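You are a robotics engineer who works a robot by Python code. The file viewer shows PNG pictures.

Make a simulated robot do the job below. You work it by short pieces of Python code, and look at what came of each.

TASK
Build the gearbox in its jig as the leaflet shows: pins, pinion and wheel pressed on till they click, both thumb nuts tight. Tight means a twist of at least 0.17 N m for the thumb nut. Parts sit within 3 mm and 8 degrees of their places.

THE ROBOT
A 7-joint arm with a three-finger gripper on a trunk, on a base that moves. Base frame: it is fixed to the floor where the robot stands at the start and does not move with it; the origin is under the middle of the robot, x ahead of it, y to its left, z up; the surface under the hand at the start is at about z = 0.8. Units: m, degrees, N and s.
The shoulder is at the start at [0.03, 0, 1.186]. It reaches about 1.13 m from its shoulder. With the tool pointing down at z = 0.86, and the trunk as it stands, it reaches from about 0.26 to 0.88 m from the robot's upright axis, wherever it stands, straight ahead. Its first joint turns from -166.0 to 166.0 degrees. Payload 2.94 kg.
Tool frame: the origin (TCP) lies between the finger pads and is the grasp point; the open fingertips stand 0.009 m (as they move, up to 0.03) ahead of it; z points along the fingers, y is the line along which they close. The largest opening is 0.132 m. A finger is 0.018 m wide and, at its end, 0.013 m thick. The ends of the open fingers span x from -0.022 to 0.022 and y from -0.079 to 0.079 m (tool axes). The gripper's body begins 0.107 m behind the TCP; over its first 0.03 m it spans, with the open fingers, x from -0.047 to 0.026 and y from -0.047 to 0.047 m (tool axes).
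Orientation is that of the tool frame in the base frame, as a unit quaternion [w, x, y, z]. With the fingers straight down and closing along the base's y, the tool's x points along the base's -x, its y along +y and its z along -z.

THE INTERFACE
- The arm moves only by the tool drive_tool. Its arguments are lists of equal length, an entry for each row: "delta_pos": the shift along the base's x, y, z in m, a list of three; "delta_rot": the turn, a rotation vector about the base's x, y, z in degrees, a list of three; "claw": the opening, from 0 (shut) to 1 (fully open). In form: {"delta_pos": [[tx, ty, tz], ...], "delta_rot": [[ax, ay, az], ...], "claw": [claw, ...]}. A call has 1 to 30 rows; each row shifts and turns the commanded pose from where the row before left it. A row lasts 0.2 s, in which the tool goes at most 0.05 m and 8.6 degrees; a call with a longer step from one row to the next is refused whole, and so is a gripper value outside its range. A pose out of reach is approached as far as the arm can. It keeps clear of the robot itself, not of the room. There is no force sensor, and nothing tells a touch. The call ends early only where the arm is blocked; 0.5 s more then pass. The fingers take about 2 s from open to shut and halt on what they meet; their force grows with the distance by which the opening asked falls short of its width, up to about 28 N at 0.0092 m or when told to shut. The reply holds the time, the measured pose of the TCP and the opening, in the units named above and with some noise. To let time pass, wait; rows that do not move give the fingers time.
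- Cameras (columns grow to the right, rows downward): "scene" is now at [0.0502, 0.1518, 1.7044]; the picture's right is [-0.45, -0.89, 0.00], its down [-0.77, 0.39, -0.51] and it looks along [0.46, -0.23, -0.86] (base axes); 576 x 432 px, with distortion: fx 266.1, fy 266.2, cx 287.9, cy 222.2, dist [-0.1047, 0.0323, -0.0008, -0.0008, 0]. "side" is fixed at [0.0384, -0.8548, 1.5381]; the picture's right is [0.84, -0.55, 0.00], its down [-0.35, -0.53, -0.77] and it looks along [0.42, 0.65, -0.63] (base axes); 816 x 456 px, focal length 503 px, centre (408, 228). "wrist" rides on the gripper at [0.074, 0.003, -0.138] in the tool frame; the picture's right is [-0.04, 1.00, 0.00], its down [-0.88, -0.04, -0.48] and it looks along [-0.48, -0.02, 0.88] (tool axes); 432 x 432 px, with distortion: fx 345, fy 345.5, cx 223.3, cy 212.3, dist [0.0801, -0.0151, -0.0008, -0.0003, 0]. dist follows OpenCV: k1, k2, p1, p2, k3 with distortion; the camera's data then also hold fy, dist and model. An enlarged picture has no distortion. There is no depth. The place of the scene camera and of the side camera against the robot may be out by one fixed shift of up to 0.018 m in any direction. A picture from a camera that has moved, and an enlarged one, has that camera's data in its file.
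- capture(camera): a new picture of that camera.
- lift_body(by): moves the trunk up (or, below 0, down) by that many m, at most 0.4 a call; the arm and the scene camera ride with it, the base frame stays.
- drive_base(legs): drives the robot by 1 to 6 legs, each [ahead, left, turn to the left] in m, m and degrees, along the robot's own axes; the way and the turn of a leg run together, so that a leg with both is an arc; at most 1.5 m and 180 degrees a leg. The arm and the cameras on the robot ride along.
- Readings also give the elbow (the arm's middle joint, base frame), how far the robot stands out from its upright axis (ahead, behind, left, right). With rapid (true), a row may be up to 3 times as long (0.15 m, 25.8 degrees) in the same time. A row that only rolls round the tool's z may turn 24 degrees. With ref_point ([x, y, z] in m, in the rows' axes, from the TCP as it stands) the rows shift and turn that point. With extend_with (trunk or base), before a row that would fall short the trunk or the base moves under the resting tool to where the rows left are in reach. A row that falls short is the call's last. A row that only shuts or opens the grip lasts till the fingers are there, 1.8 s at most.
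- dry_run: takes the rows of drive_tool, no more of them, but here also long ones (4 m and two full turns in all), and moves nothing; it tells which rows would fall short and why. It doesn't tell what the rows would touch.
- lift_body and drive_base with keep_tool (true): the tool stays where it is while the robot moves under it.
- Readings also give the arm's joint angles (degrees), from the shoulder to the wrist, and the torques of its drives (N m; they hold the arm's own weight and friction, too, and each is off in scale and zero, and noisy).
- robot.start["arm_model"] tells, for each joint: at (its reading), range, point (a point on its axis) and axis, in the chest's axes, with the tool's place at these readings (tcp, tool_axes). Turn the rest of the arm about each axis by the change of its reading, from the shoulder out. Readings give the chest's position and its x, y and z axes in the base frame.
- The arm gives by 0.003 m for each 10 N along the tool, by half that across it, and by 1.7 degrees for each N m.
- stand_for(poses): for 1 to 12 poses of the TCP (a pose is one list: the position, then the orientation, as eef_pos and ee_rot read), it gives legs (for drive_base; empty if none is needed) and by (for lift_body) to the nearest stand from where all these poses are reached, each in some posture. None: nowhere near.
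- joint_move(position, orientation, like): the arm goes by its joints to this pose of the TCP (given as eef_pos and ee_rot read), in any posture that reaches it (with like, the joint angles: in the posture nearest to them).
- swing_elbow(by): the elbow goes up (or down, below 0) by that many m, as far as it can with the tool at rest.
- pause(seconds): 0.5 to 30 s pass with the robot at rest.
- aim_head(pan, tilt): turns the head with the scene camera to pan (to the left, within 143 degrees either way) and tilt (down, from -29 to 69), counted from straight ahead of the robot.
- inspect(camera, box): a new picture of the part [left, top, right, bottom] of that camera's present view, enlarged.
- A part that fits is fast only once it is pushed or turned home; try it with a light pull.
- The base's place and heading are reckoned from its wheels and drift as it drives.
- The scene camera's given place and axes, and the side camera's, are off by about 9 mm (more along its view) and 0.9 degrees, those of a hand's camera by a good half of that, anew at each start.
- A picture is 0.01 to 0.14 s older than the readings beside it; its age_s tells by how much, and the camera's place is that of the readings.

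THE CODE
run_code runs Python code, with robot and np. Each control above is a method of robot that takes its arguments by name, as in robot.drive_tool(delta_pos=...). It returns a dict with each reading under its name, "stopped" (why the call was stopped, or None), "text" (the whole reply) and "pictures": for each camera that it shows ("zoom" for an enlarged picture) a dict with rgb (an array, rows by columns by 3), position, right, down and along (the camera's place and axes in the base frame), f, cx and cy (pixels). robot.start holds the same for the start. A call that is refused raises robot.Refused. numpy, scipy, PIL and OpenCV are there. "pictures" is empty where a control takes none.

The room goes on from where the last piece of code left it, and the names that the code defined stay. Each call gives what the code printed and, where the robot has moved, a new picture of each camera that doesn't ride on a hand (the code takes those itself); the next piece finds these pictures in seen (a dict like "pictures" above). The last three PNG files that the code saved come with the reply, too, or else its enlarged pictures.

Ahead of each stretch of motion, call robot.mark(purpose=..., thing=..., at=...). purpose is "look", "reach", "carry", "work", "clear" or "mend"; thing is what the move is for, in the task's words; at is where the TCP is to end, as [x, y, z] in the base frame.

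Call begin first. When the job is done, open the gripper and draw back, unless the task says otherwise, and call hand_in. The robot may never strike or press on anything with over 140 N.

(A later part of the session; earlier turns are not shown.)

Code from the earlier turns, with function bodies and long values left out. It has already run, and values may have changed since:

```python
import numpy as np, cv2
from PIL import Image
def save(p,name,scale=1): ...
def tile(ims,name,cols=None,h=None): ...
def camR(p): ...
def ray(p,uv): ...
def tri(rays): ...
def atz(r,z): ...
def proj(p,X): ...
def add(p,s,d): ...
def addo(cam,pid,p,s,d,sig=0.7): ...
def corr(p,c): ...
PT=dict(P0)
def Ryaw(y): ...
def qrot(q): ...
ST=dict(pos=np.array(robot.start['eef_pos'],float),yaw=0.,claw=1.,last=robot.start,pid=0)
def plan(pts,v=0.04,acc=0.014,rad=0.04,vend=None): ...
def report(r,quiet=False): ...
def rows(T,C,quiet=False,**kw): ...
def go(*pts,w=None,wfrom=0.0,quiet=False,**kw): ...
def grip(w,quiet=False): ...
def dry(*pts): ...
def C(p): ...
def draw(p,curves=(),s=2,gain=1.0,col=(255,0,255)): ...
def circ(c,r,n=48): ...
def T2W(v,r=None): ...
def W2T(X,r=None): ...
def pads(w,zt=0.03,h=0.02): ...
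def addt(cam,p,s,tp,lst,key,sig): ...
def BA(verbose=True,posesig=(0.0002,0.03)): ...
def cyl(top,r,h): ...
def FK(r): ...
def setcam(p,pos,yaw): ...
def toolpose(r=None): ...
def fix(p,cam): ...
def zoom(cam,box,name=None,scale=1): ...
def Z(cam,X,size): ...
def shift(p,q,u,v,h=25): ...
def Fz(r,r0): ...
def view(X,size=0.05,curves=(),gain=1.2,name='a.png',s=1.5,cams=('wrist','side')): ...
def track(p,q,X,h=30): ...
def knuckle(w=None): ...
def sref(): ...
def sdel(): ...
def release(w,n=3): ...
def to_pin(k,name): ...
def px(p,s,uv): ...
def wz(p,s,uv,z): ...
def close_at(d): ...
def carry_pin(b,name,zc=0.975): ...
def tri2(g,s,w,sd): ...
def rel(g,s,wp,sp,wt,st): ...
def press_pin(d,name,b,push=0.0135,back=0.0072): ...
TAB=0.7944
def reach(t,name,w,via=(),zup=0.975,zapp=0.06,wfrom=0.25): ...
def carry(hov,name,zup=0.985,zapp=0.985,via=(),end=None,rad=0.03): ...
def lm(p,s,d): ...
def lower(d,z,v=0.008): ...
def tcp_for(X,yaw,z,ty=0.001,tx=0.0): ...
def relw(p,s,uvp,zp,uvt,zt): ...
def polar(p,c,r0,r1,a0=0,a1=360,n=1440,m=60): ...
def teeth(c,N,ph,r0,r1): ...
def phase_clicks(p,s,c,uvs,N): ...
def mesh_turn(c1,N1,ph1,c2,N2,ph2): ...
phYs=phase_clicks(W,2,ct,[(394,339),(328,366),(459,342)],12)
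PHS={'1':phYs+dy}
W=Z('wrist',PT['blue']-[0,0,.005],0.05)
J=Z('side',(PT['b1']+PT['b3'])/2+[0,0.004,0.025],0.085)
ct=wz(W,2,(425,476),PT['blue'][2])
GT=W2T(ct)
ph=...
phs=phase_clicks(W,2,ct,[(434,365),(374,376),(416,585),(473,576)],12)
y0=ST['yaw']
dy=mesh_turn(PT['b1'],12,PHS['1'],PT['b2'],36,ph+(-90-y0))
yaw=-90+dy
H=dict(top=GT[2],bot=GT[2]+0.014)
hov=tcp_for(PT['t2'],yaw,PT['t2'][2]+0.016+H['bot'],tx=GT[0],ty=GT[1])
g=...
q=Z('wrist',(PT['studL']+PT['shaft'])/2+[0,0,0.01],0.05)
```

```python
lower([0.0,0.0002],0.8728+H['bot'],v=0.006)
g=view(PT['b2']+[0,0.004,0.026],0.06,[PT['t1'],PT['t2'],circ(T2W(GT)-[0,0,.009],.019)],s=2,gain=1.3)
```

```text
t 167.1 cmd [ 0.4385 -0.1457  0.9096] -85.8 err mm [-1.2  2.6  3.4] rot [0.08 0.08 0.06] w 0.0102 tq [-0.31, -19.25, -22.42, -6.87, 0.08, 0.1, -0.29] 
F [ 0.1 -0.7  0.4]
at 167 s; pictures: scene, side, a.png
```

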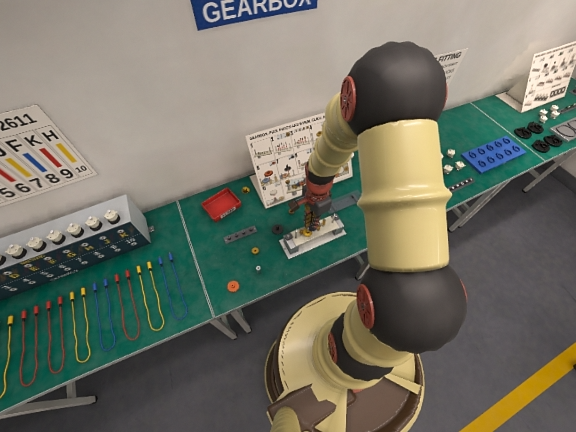

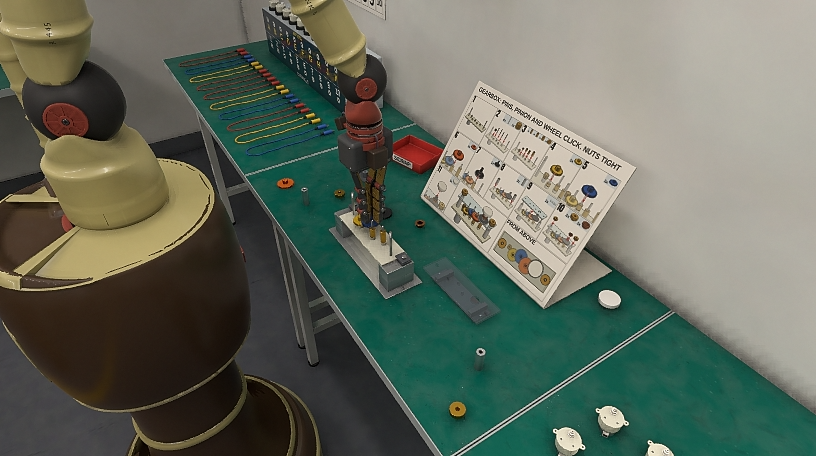

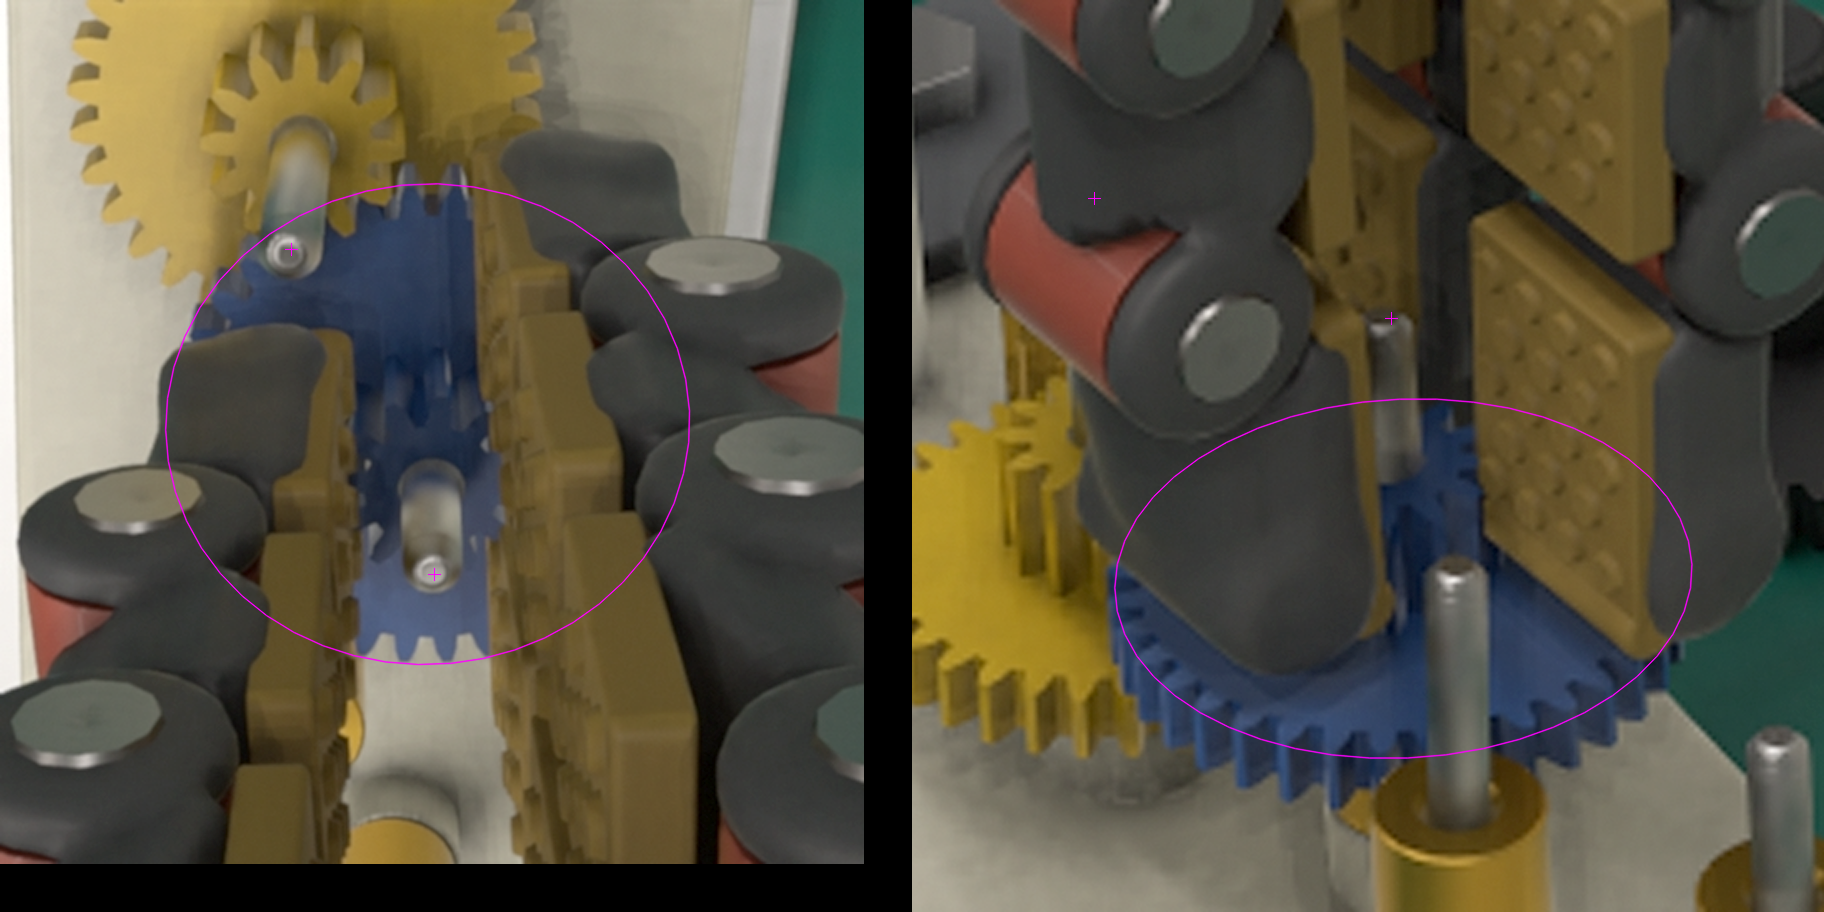

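```python
robot.mark(purpose='clear',thing='blue gear',at=[0.4385,-0.1457,0.96])
release(0.019)
QB=Z('wrist',PT['b2']+[0,0,0.027],0.045)
t=tcp_for(PT['orange']+[-0.0005,-0.001,0],0,0.8315)
reach(t,'orange gear',0.022,zup=0.985,zapp=0.93)
g=[Z('wrist',PT['orange']-[0,0,.005],0.055),Z('side',(PT['b2']+PT['b3'])/2+[0,0.0,0.025],0.085),Z('scene',(PT['b2']+PT['b3'])/2+[0,0,0.025],0.085)]
tile([draw(QB,[PT['t1'],PT['t2']]+teeth(PT['b2']+[0,0,.027],12,PHS['2'],.007,.009),s=1.5,gain=1.4),draw(g[0],[circ(PT['orange'],.007)],s=1.5)],'b.png')
tile([draw(i,[PT['t'+k] for k in'1234']+[circ(PT['b2']+[0,0,.027],.007),circ(PT['b3']+[0,0,.020],.0057)],s=1.8) for i in g[1:]],'a.png')
```

```text
t 172.8 cmd [0.3863 0.1876 0.8315] 0.0 err mm [-2.2  1.2  4.6] rot [ 0.    0.23 -0.23] w 0.0217 tq [0.45, -20.31, -21.28, -4.46, 0.22, 0.1, -0.32]
at 173 s; pictures: scene, side, b.png, a.png
```

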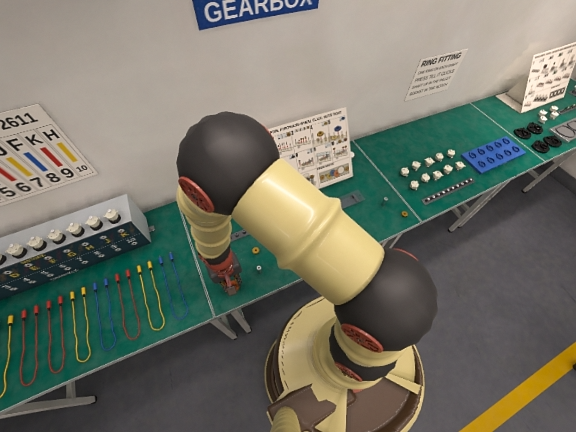

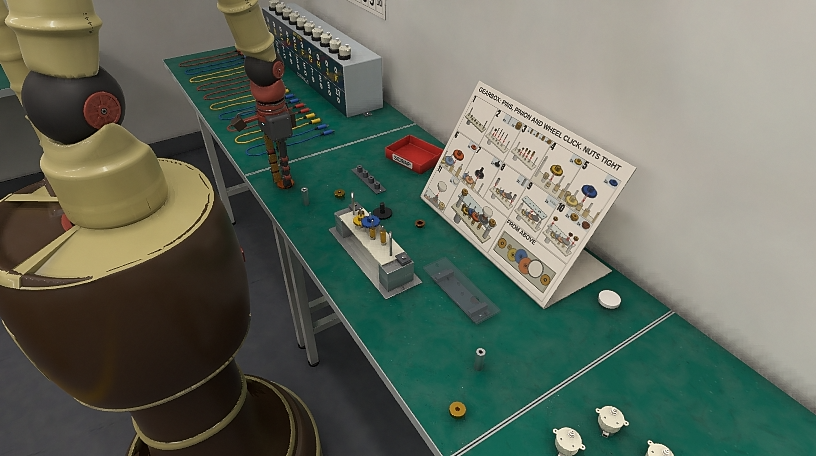

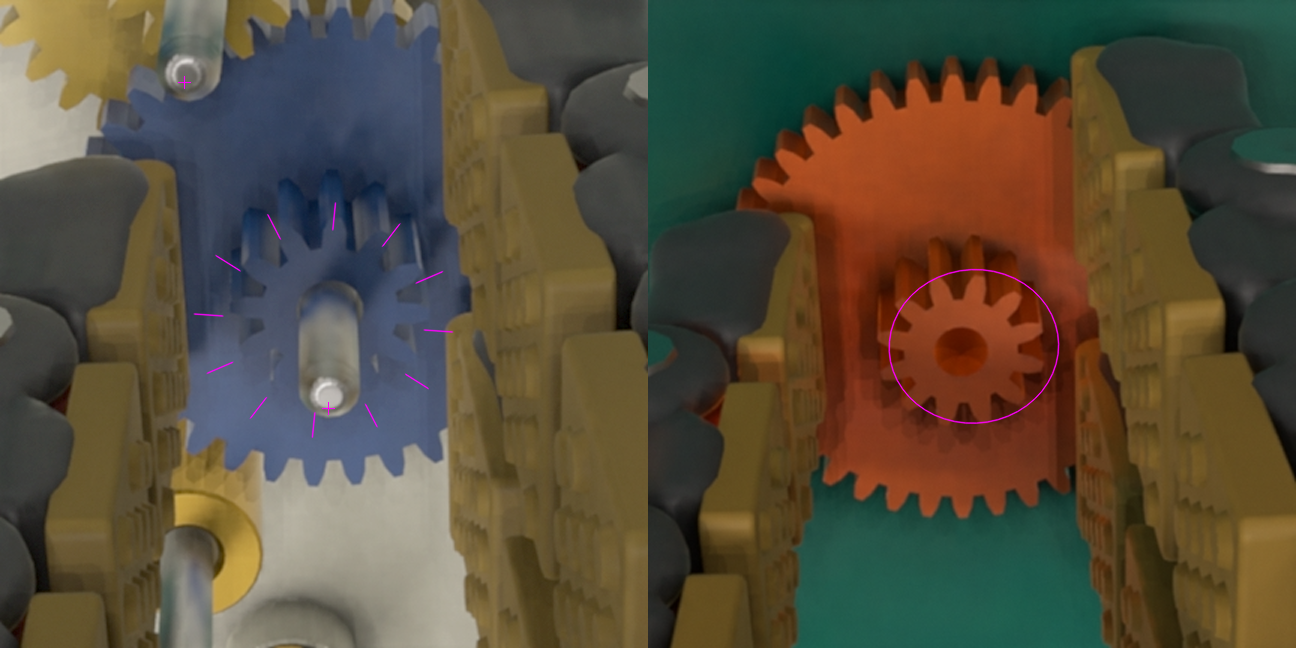

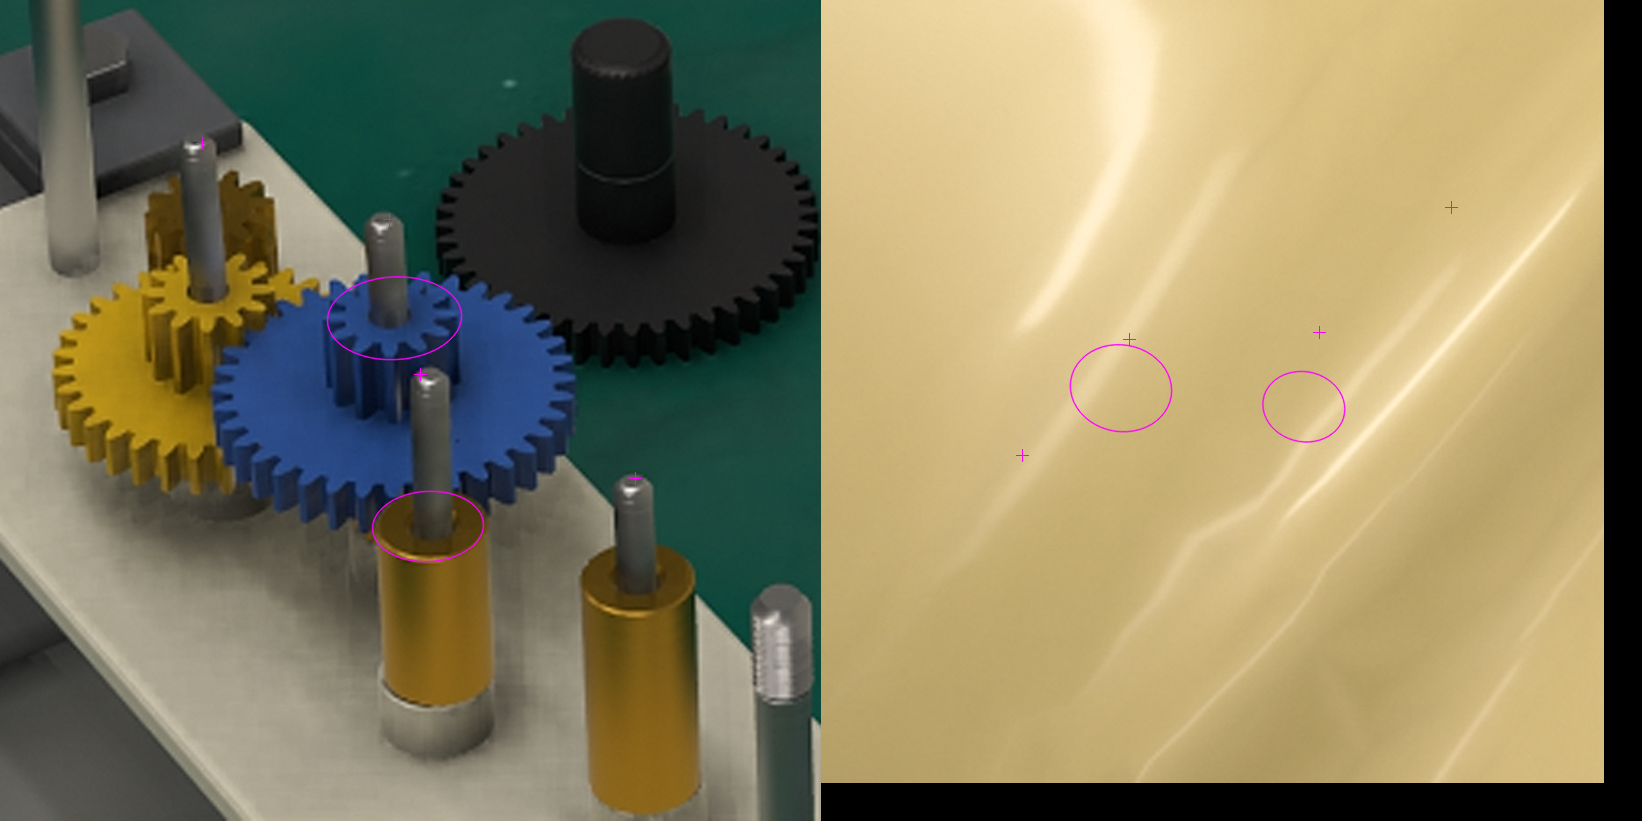

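```python
for k,uv in zip('1234',[(197,143),(383,220),(429,377),(632,483)]): print(k,np.round((wz(g[1],1.8,uv,PT['t'+k][2])-PT['t'+k])*1e3,1))
cb=wz(QB,1.5,(329,311),PT['b2'][2]+.027)
PHS['2']=phase_clicks(QB,1.5,cb,[(333,221),(284,232),(383,236),(245,266),(418,271),(430,319)],12)
X=wz(g[0],1.5,(961-648,351),PT['orange'][2]);t=tcp_for(X,0,ST['pos'][2]);close_at(t[:3]-ST['pos'])
W=Z('wrist',PT['orange']-[0,0,.005],0.055)
Image.fromarray(draw(W,[],s=2,gain=1.3)).save('a.png')
```

```text
1 [-0.4  0.4  0. ]
2 [-0.6  0.2  0. ]
3 [ 0.5 -1.   0. ]
4 [-0.7 -0.5  0. ]
r [6.7 6.7 6.7 6.7 6.8 7. ] ph [29.9 29.4 28.8  1.1 27.9 26.5] -> 28.96
t 174.1 cmd [0.3871 0.1876 0.8315] 0.0 err mm [-2.6  1.1  5. ] rot [-0.11  0.23 -0.23] w 0.0079 tq [-0.13, -20.25, -21.09, -4.55, 0.11, 0.19, -0.32]
at 174 s; pictures: scene, side, a.png
```

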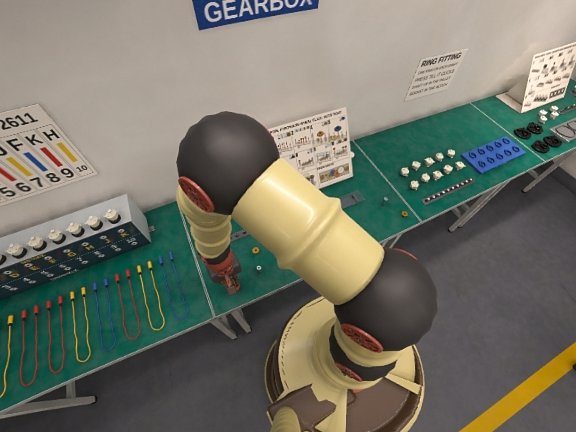

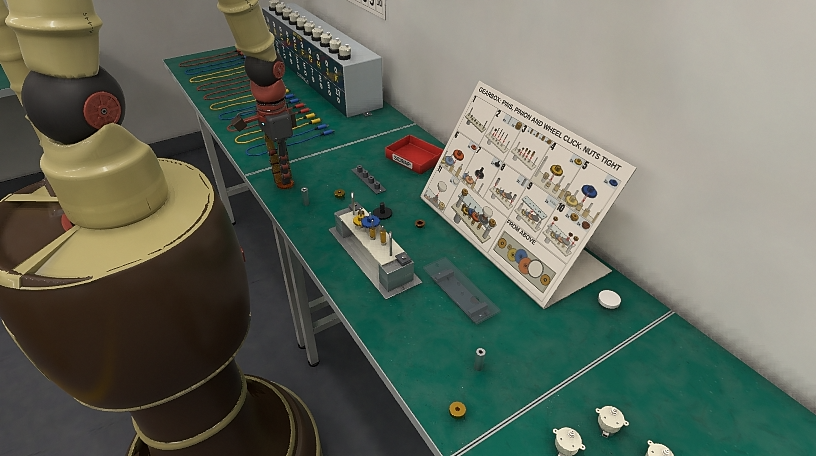

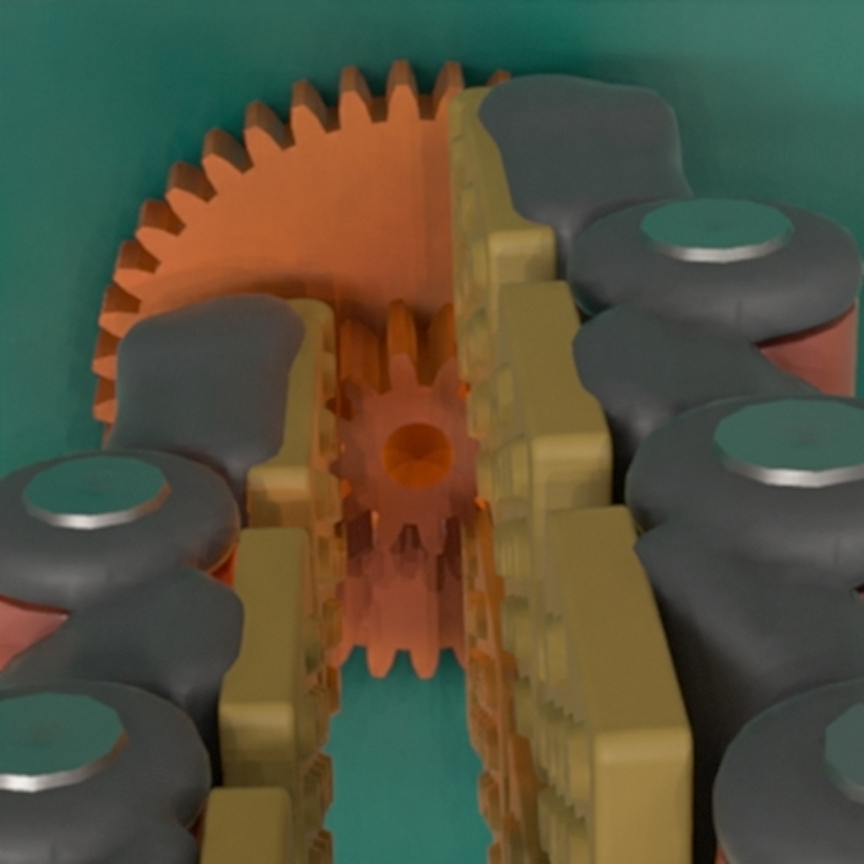

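```python
ct=wz(W,2,(418,456),PT['orange'][2]);GT=W2T(ct);print('gear top in tool',GT*1e3)
ph=phase_clicks(W,2,ct-[0,0,.009],[(402,91),(350,97),(300,110),(251,132),(208,159),(171,195),(140,236),(379,677),(425,677)],40)
phs=phase_clicks(W,2,ct,[(400,355),(455,359),(350,383)],12)
y0=ST['yaw'];dy=mesh_turn(PT['b2'],12,28.5,PT['b3'],40,ph+(90-y0));yaw=90+dy;print('yaw',yaw);PHS['3']=phs+yaw-y0
H=dict(top=GT[2],bot=GT[2]+0.014)
hov=tcp_for(PT['t3']+[0.0003,-0.0015,0],yaw,PT['t3'][2]+0.016+H['bot'],tx=GT[0],ty=GT[1])
carry(hov,'orange gear',zup=0.93,zapp=0.99,via=[[0.41,-0.03,0.985,70]],end=PT['b3']+[0,0,.020+H['bot']],rad=0.025)
g=[Z('wrist',PT['t4']+[-0.004,-0.008,0.0],0.085),Z('side',PT['t3']+[0,0,0.008],0.075)]
tile([draw(i,[PT['t4'],PT['t3'],PT['studR'],circ(PT['b4']+[0,0,.027],.0057),circ(T2W(GT)-[0,0,.009],.021)],s=2,gain=1.2) for i in g],'a.png')
```

```text
gear top in tool [ 0.8299  1.0513 22.7813]
r [20.4 20.5 20.5 20.6 20.7 20.6 20.6 20.8 20.7] ph [0.1 0.1 0.  0.3 0.2 0.4 0.8 0.3 9. ] -> 0.26
r [6.8 6.8 6.5] ph [7.2 8.8 8. ] -> 7.99
yaw 90.64587841336684
t 179.4 cmd [ 0.4298 -0.1711  0.9522] 90.6 err mm [-0.5  2.1  3.8] rot [ 0.08 -0.08 -0.08] w 0.0079 tq [-0.09, -18.71, -22.32, -7.8, 0.11, 0.21, -0.35]
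at 179 s; pictures: scene, side, a.png
```

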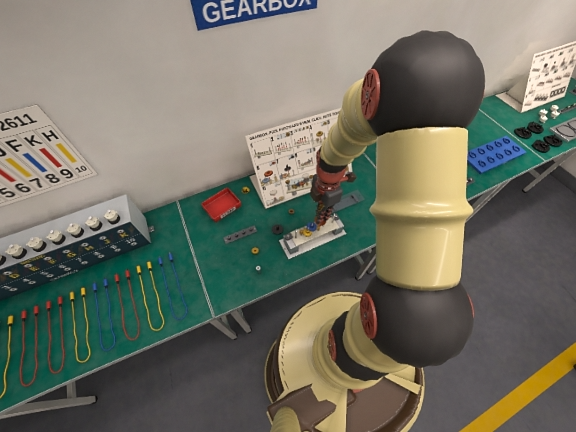

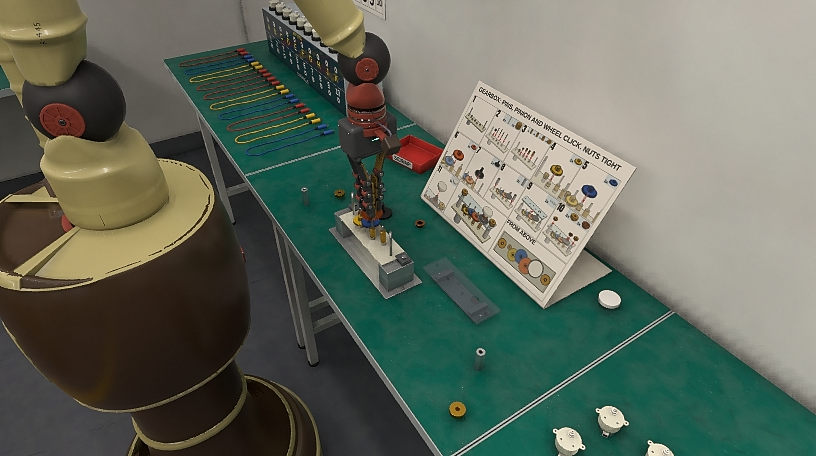

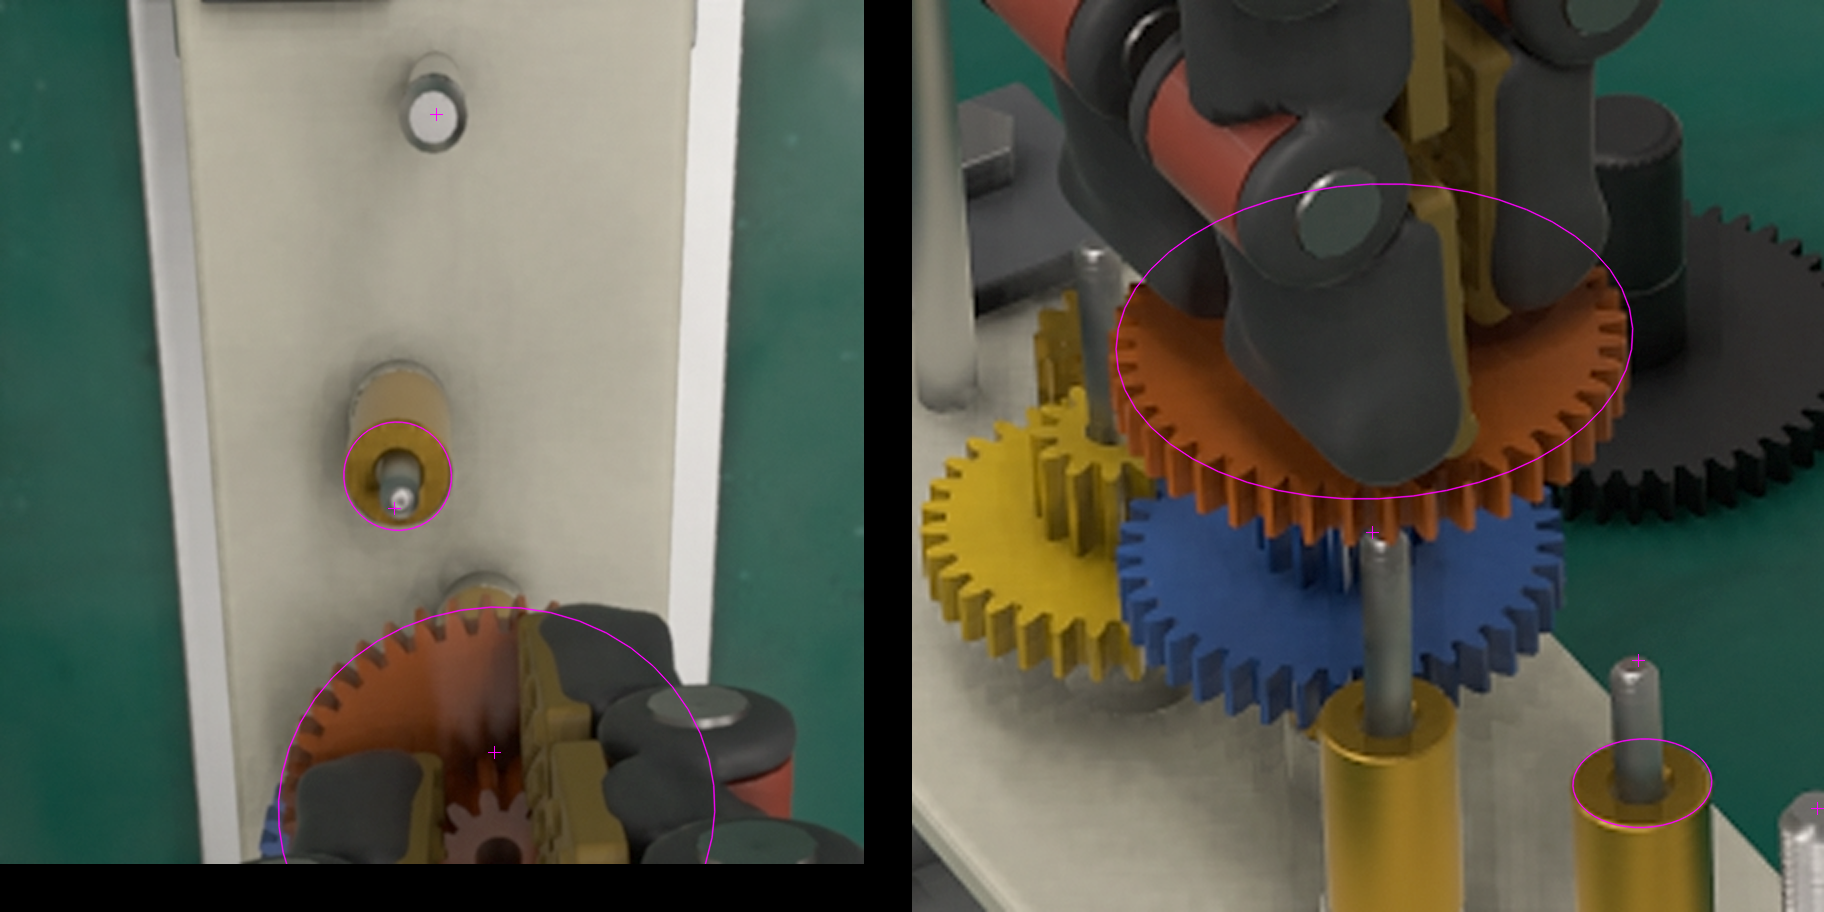

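```python
r0=ST['last'];p0=ST['pos'].copy();a=p0+[0.0004,0.0005,0]
r=go(a-[0,0,0.008],a-[0,0,0.022],[a[0]-0.0002,a[1]+0.0006,0.8798+H['bot']],v=0.006,acc=0.004,rad=0.004,vend=0.002);print(Fz(r,r0))
g=view(PT['b3']+[0,-0.008,0.032],0.07,[PT['t3'],PT['t4'],circ(T2W(GT)-[0,0,.009],.021),circ(PT['b4']+[0,0,.027],.0057)],s=2,gain=1.2)
```

```text
t 181.5 cmd [ 0.43   -0.17    0.9166] 90.6 err mm [-1.9  2.4  5.6] rot [ 0.08 -0.08 -0.08] w 0.0079 tq [-0.44, -20.03, -22.09, -6.84, 0.11, 0.13, -0.32] 
[-0.  -0.5 -0.6]
at 182 s; pictures: scene, side, a.png
```

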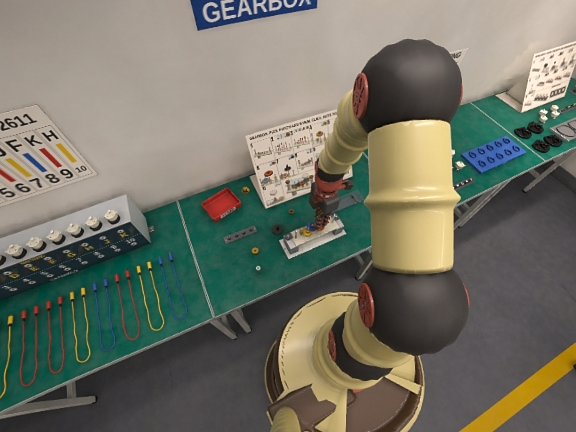

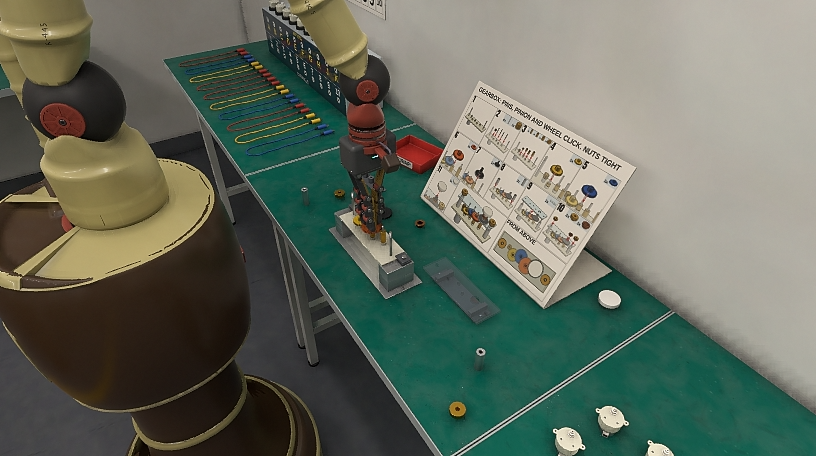

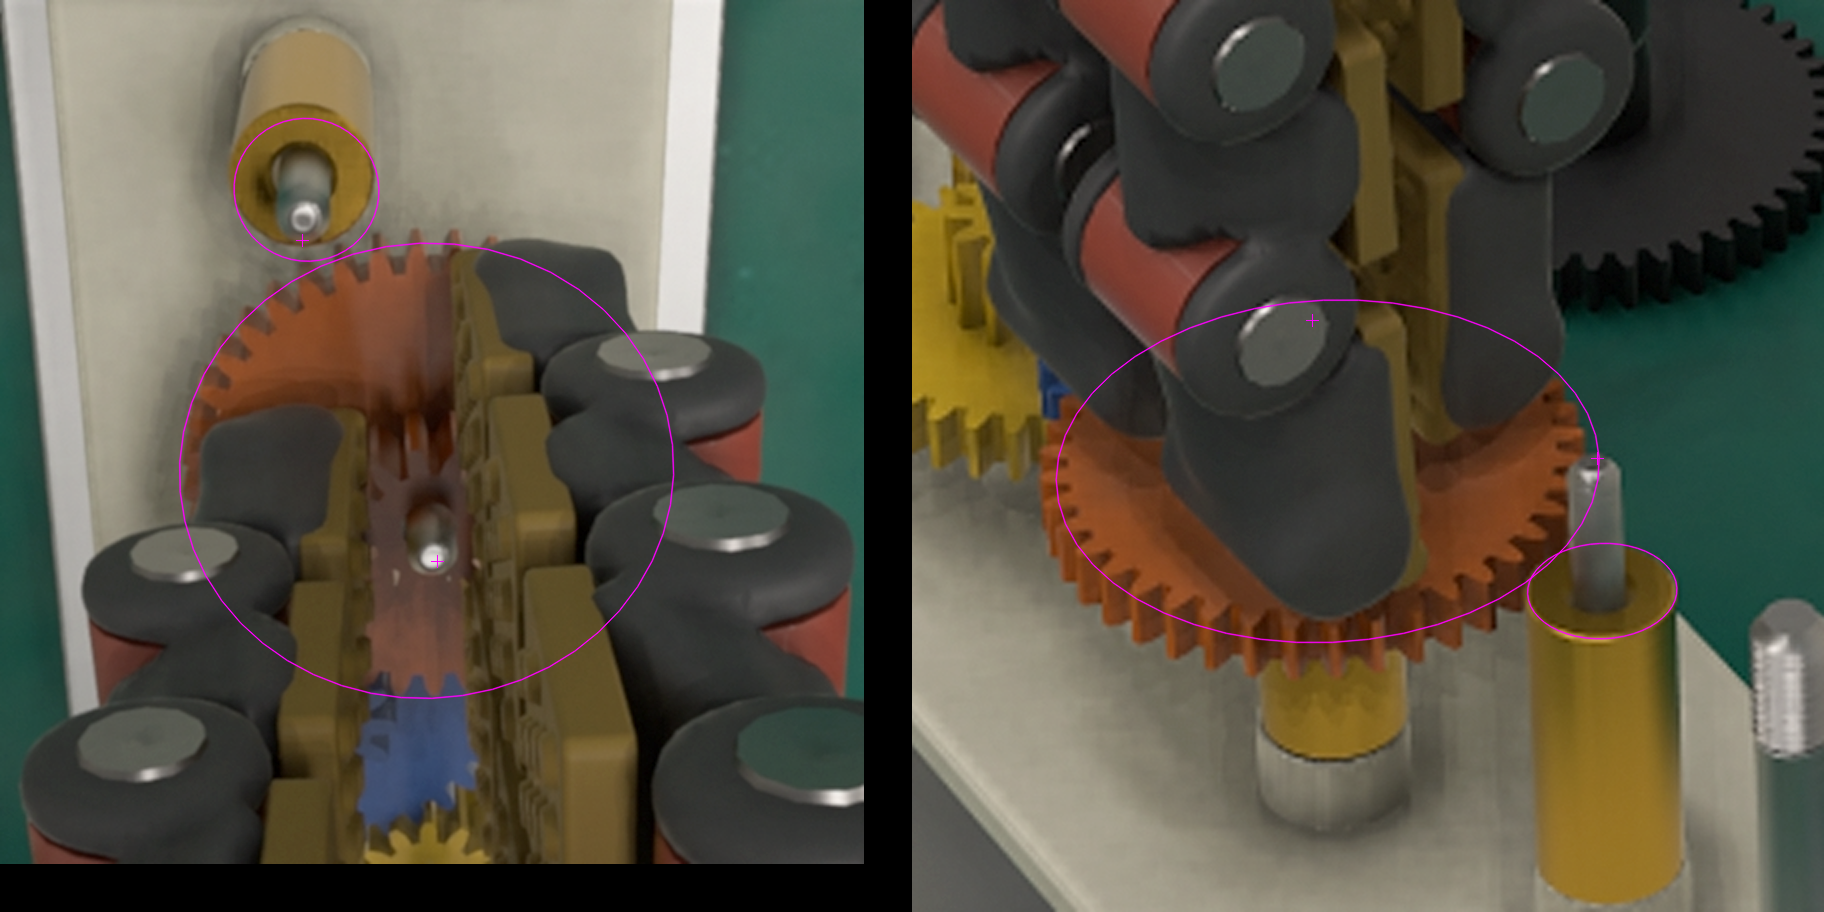

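```python
go(ST['pos']+[-0.0001,-0.0007,-0.0003],v=0.001,acc=0.001,quiet=True)
robot.mark(purpose='clear',thing='orange gear',at=[0.43,-0.17,0.96])
release(0.019)
QO=Z('wrist',PT['b3']+[0,-0.008,0.032],0.07)
q=Z('side',PT['black']-[0,0,0.015],0.06)
tile([draw(QO,[PT['t3'],PT['t4'],circ(PT['b4']+[0,0,.027],.0057)]+teeth(PT['b3']+[0,0,.034],12,PHS['3'],.007,.009),s=2,gain=1.3),draw(q,[circ(PT['black'],.005),circ([*PT['black'][:2],TAB+.005],.023),circ([*PT['black'][:2],TAB],.023)],s=1.8,gain=1.6)],'a.png')
```

```text
at 183 s; pictures: scene, side, a.png
```

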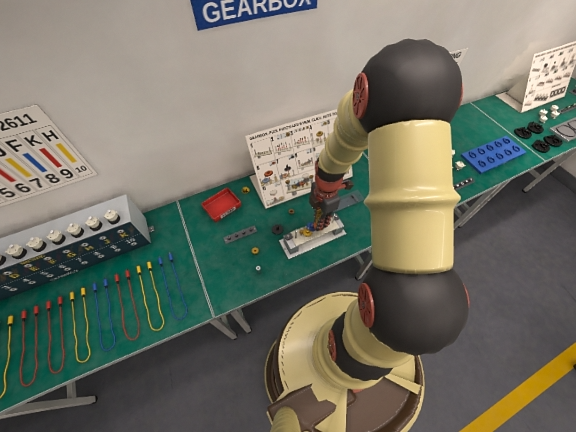

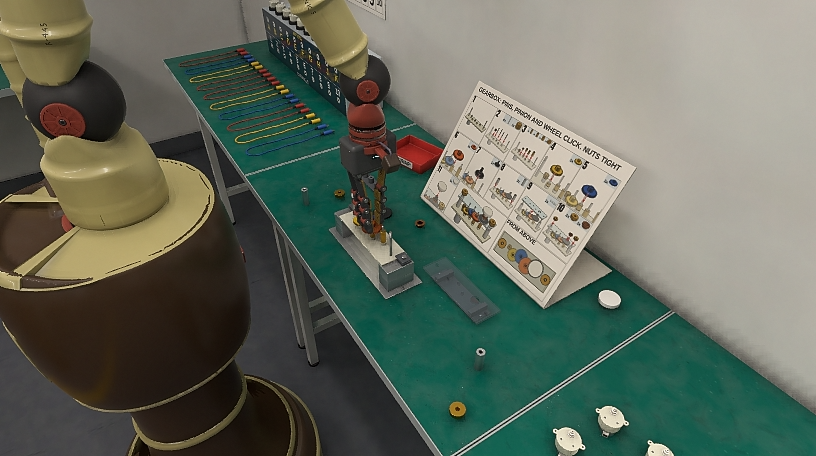

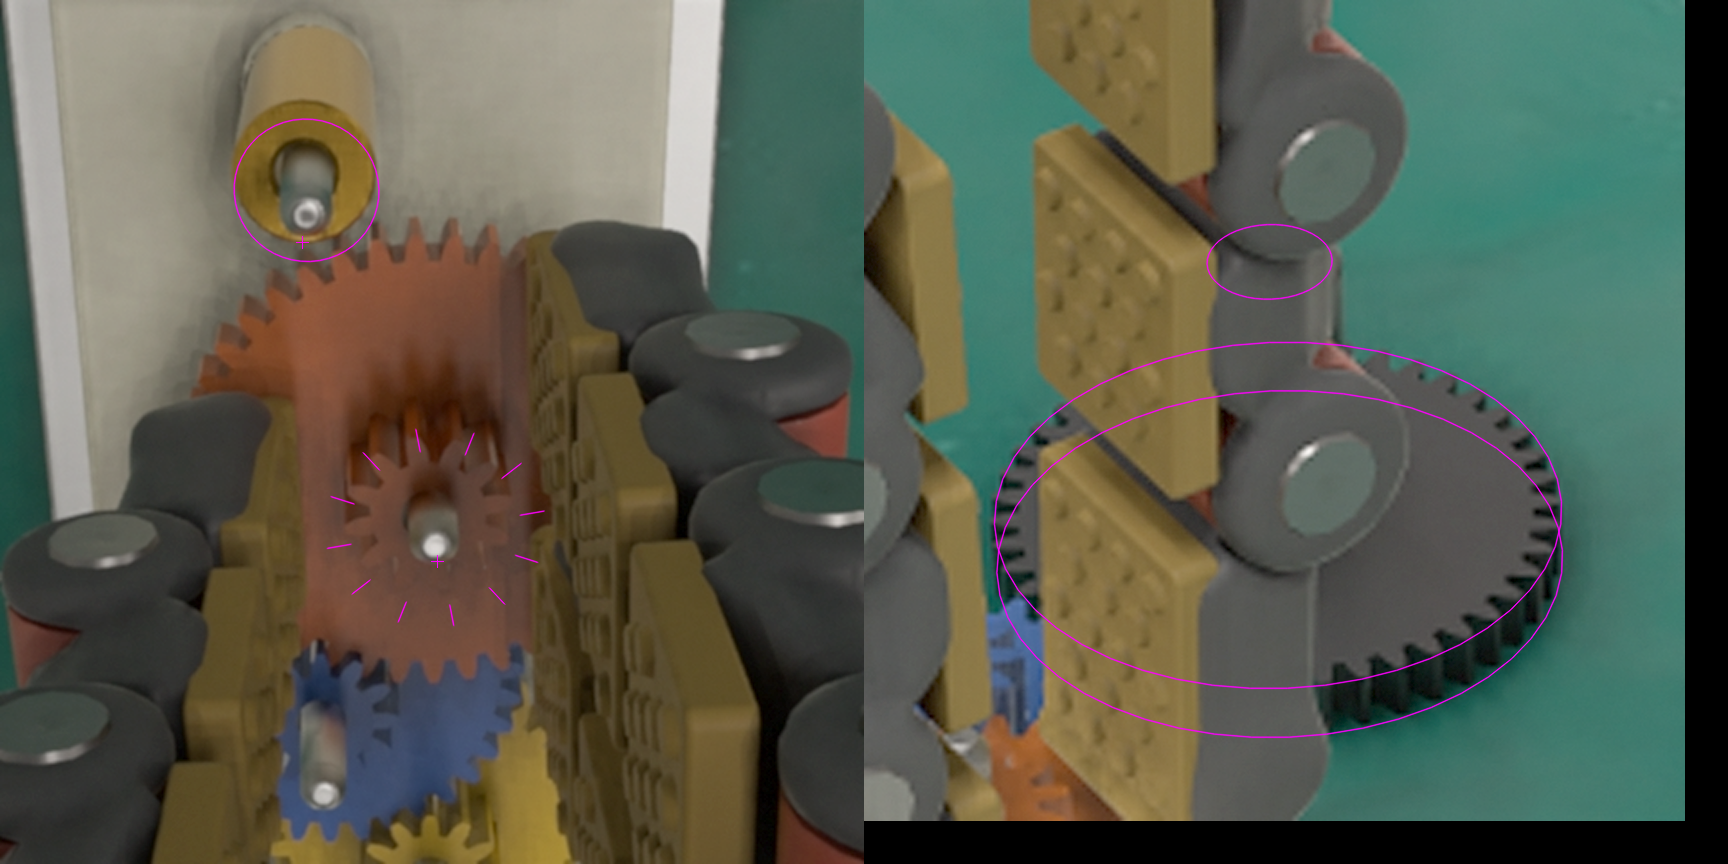

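```python
t=tcp_for(PT['black']+[0,-0.0008,0],90,0.839)
reach(t,'black gear',0.022,zup=0.985,zapp=0.95)
g=[Z('wrist',PT['black']-[0,0,.015],0.07),Z('side',(PT['b2']+PT['b3'])/2+[0,-0.005,0.03],0.095)]
tile([draw(g[0],[circ(PT['black'],.005)],s=2,gain=1.8),draw(g[1],[PT['t'+k] for k in'1234']+[circ(PT['b3']+[0,0,.034],.007),circ(PT['b3']+[0,0,.025],.021)],s=1.8)],'a.png')
```

```text
t 186.3 cmd [ 0.5269 -0.0493  0.839 ] 90.0 err mm [-1.8  1.7  5. ] rot [0.08 0.08 0.  ] w 0.0224 tq [-0.09, -25.27, -23.47, -6.09, 0.09, 0.12, -0.23]
at 186 s; pictures: scene, side, a.png
```

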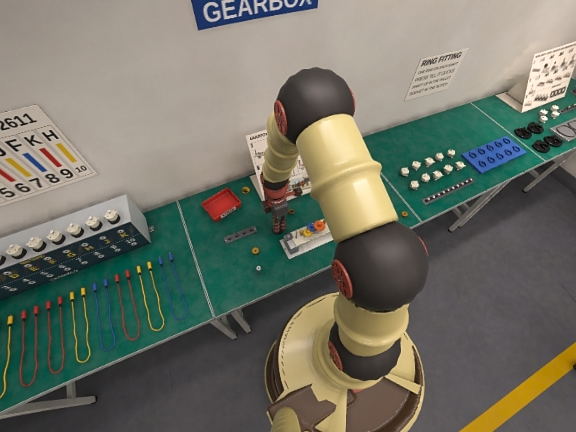

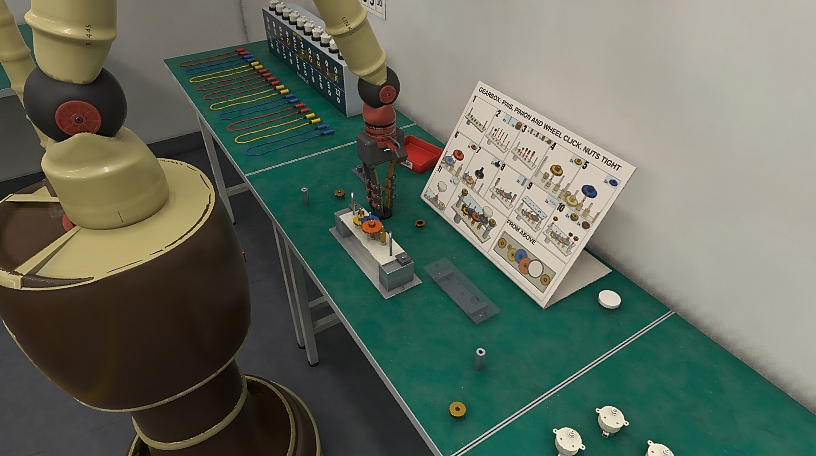

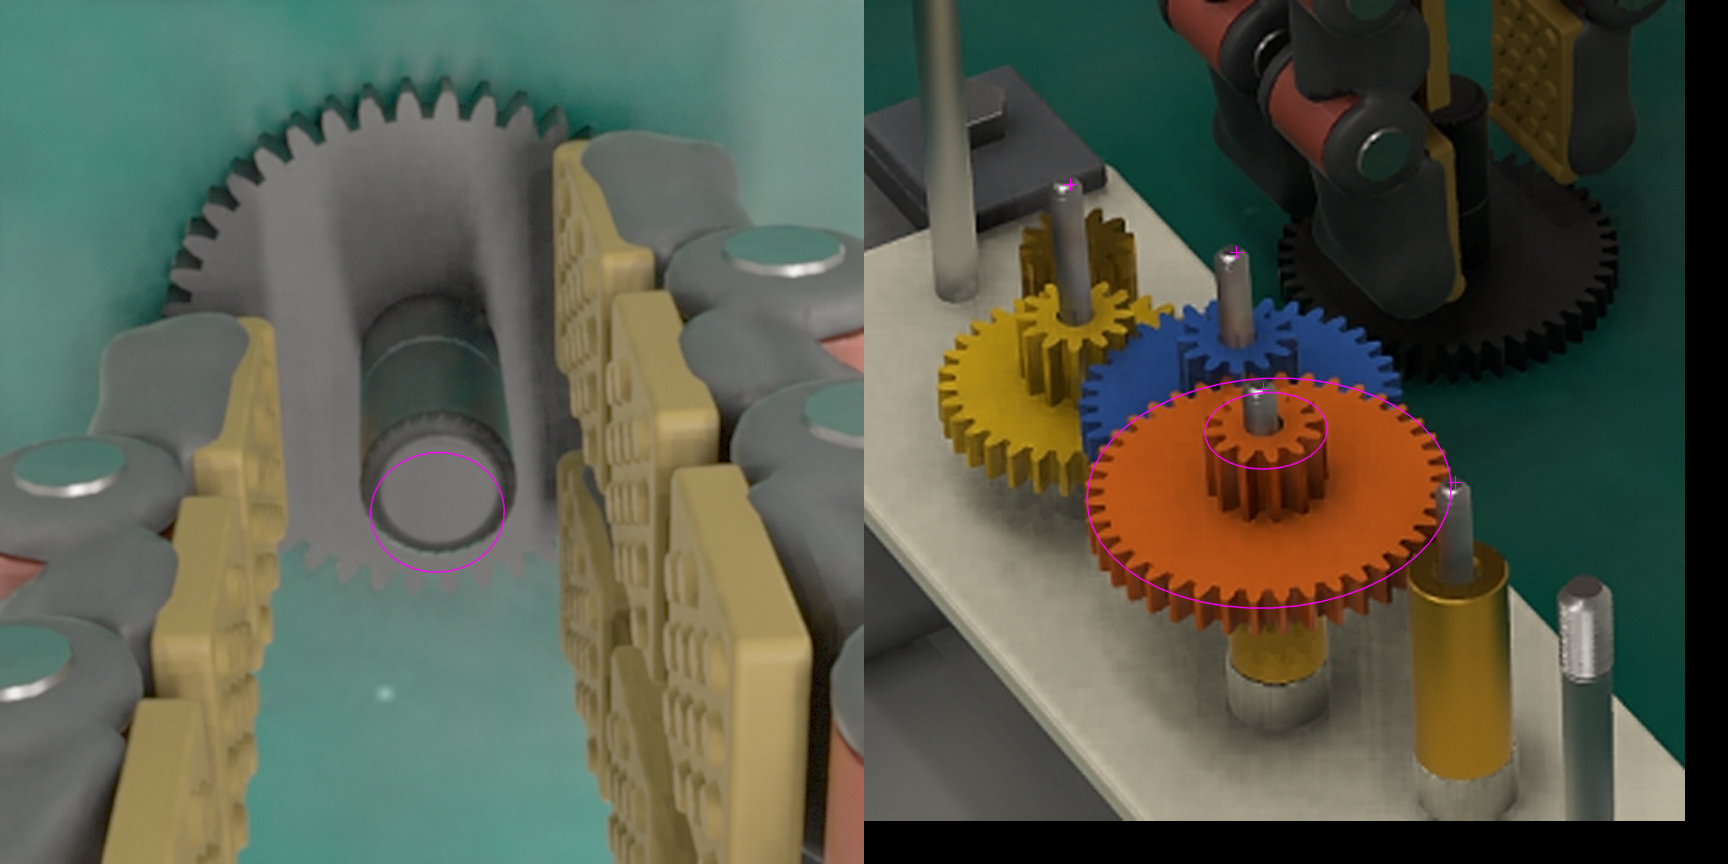

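```python
X=wz(g[0],2,(440,488),PT['black'][2]);print(W2T(X)*1e3);t=tcp_for(X,90,ST['pos'][2]);close_at(t[:3]-ST['pos'])
W=Z('wrist',PT['black']-[0,0,.015],0.07)
Image.fromarray(draw(W,[],s=2,gain=1.8)).save('a.png')
```

```text
[ 1.2383  1.2958 14.2321]
t 187.6 cmd [ 0.5266 -0.0505  0.839 ] 90.0 err mm [-1.7  2.6  6.1] rot [0.08 0.24 0.  ] w 0.0107 tq [0.09, -24.54, -23.49, -6.73, 0.13, 0.2, -0.38]
at 188 s; pictures: scene, side, a.png
```

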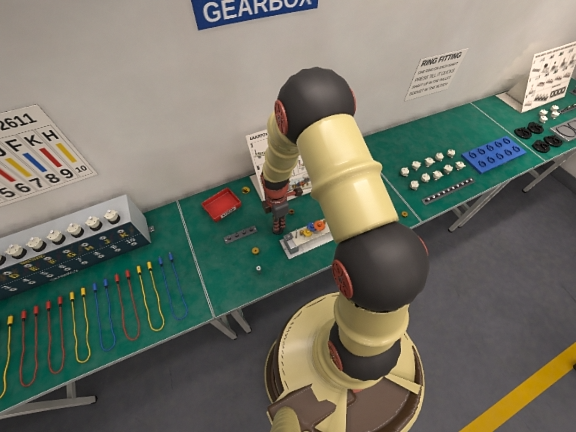

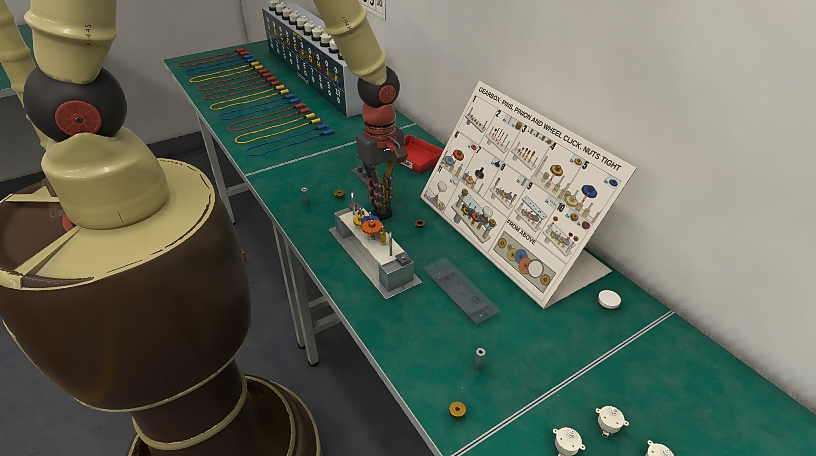

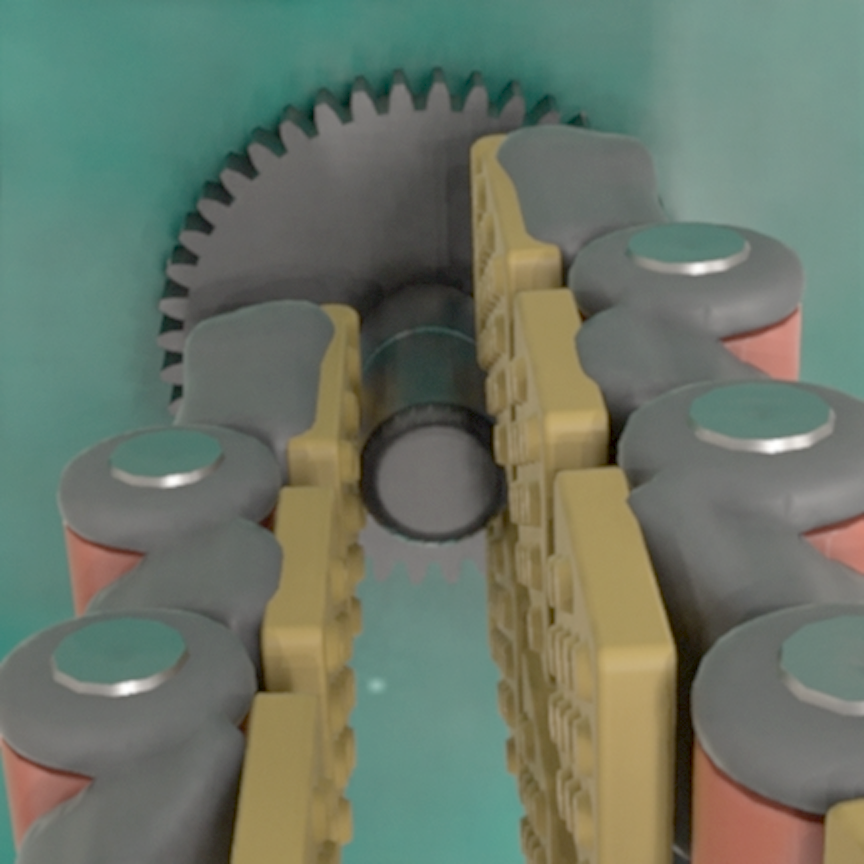

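```python
tips=[(439,82),(400,84),(360,90),(320,104),(284,122),(251,145),(222,173),(198,202),(180,234),(167,268),(161,305),(158,341),(381,581),(416,584),(451,583),(477,85),(514,95)]
for zz in(0,-0.001,-0.002):
    ct=wz(W,2,(435,480),PT['black'][2]+zz);Xs=np.array([wz(W,2,u,TAB+.005+zz) for u in tips])
    A=np.c_[2*Xs[:,:2],np.ones(len(Xs))];s=np.linalg.lstsq(A,(Xs[:,:2]**2).sum(1),rcond=None)[0];cg=np.r_[s[:2],TAB+.005+zz]
    print(zz,W2T(ct)*1e3,W2T(cg)*1e3,np.sqrt(s[2]+s[0]**2+s[1]**2)*1e3)
    if zz==-0.001: GT=W2T(cg);cgk=cg
ph=phase_clicks(W,2,cgk,tips,44)
y0=ST['yaw'];dy=mesh_turn(PT['b3'],12,PHS['3'],PT['b4'],44,ph+(90-y0));yaw=90+dy;print('yaw',yaw)
H=dict(bot=GT[2]+0.005)
hov=tcp_for(PT['t4']+[-0.0005,-0.0012,0],yaw,PT['t4'][2]+0.018+H['bot'],tx=GT[0],ty=GT[1])
carry(hov,'black gear',zup=0.96,zapp=0.995,via=[[0.47,-0.15,0.995,yaw]],end=PT['b4']+[0,0,.027+H['bot']],rad=0.025)
g=[Z('wrist',PT['t4']+[-0.002,-0.02,0.01],0.085),Z('side',PT['t4']+[0,0,0.01],0.075)]
tile([draw(i,[PT['t4'],PT['t3'],PT['studR'],PT['boltR'],circ(T2W(GT),.023)],s=2,gain=1.4) for i in g],'a.png')
```

```text
0 [ 0.7731  0.7117 14.2321] [ 0.7856  0.7163 39.6   ] 22.720683113514244
-0.001 [ 0.2836  0.7195 15.2321] [ 0.3673  0.7229 40.6   ] 22.850760237358532
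-0.002 [-0.206   0.7272 16.2321] [-0.0511  0.7296 41.6   ] 22.98083736119173
r [22.9 22.8 22.9 22.8 22.9 22.9 22.8 22.9 22.9 22.9 22.7 22.8 22.9 22.9 22.9 22.9 22.8] ph [3.8 3.4 3.4 3.7 3.8 3.9 4.2 4.  3.8 3.6 3.9 3.9 3.8 3.5 3.2 4.3 4.8] -> 3.82
yaw 88.15575341595624
t 190.8 cmd [ 0.438  -0.1977  0.963 ] 88.2 err mm [-2.6  1.7  4.6] rot [ 0.16 -0.    0.06] w 0.0101 tq [-0.08, -19.21, -23.17, -8.63, 0.11, 0.26, -0.3]
at 191 s; pictures: scene, side, a.png
```

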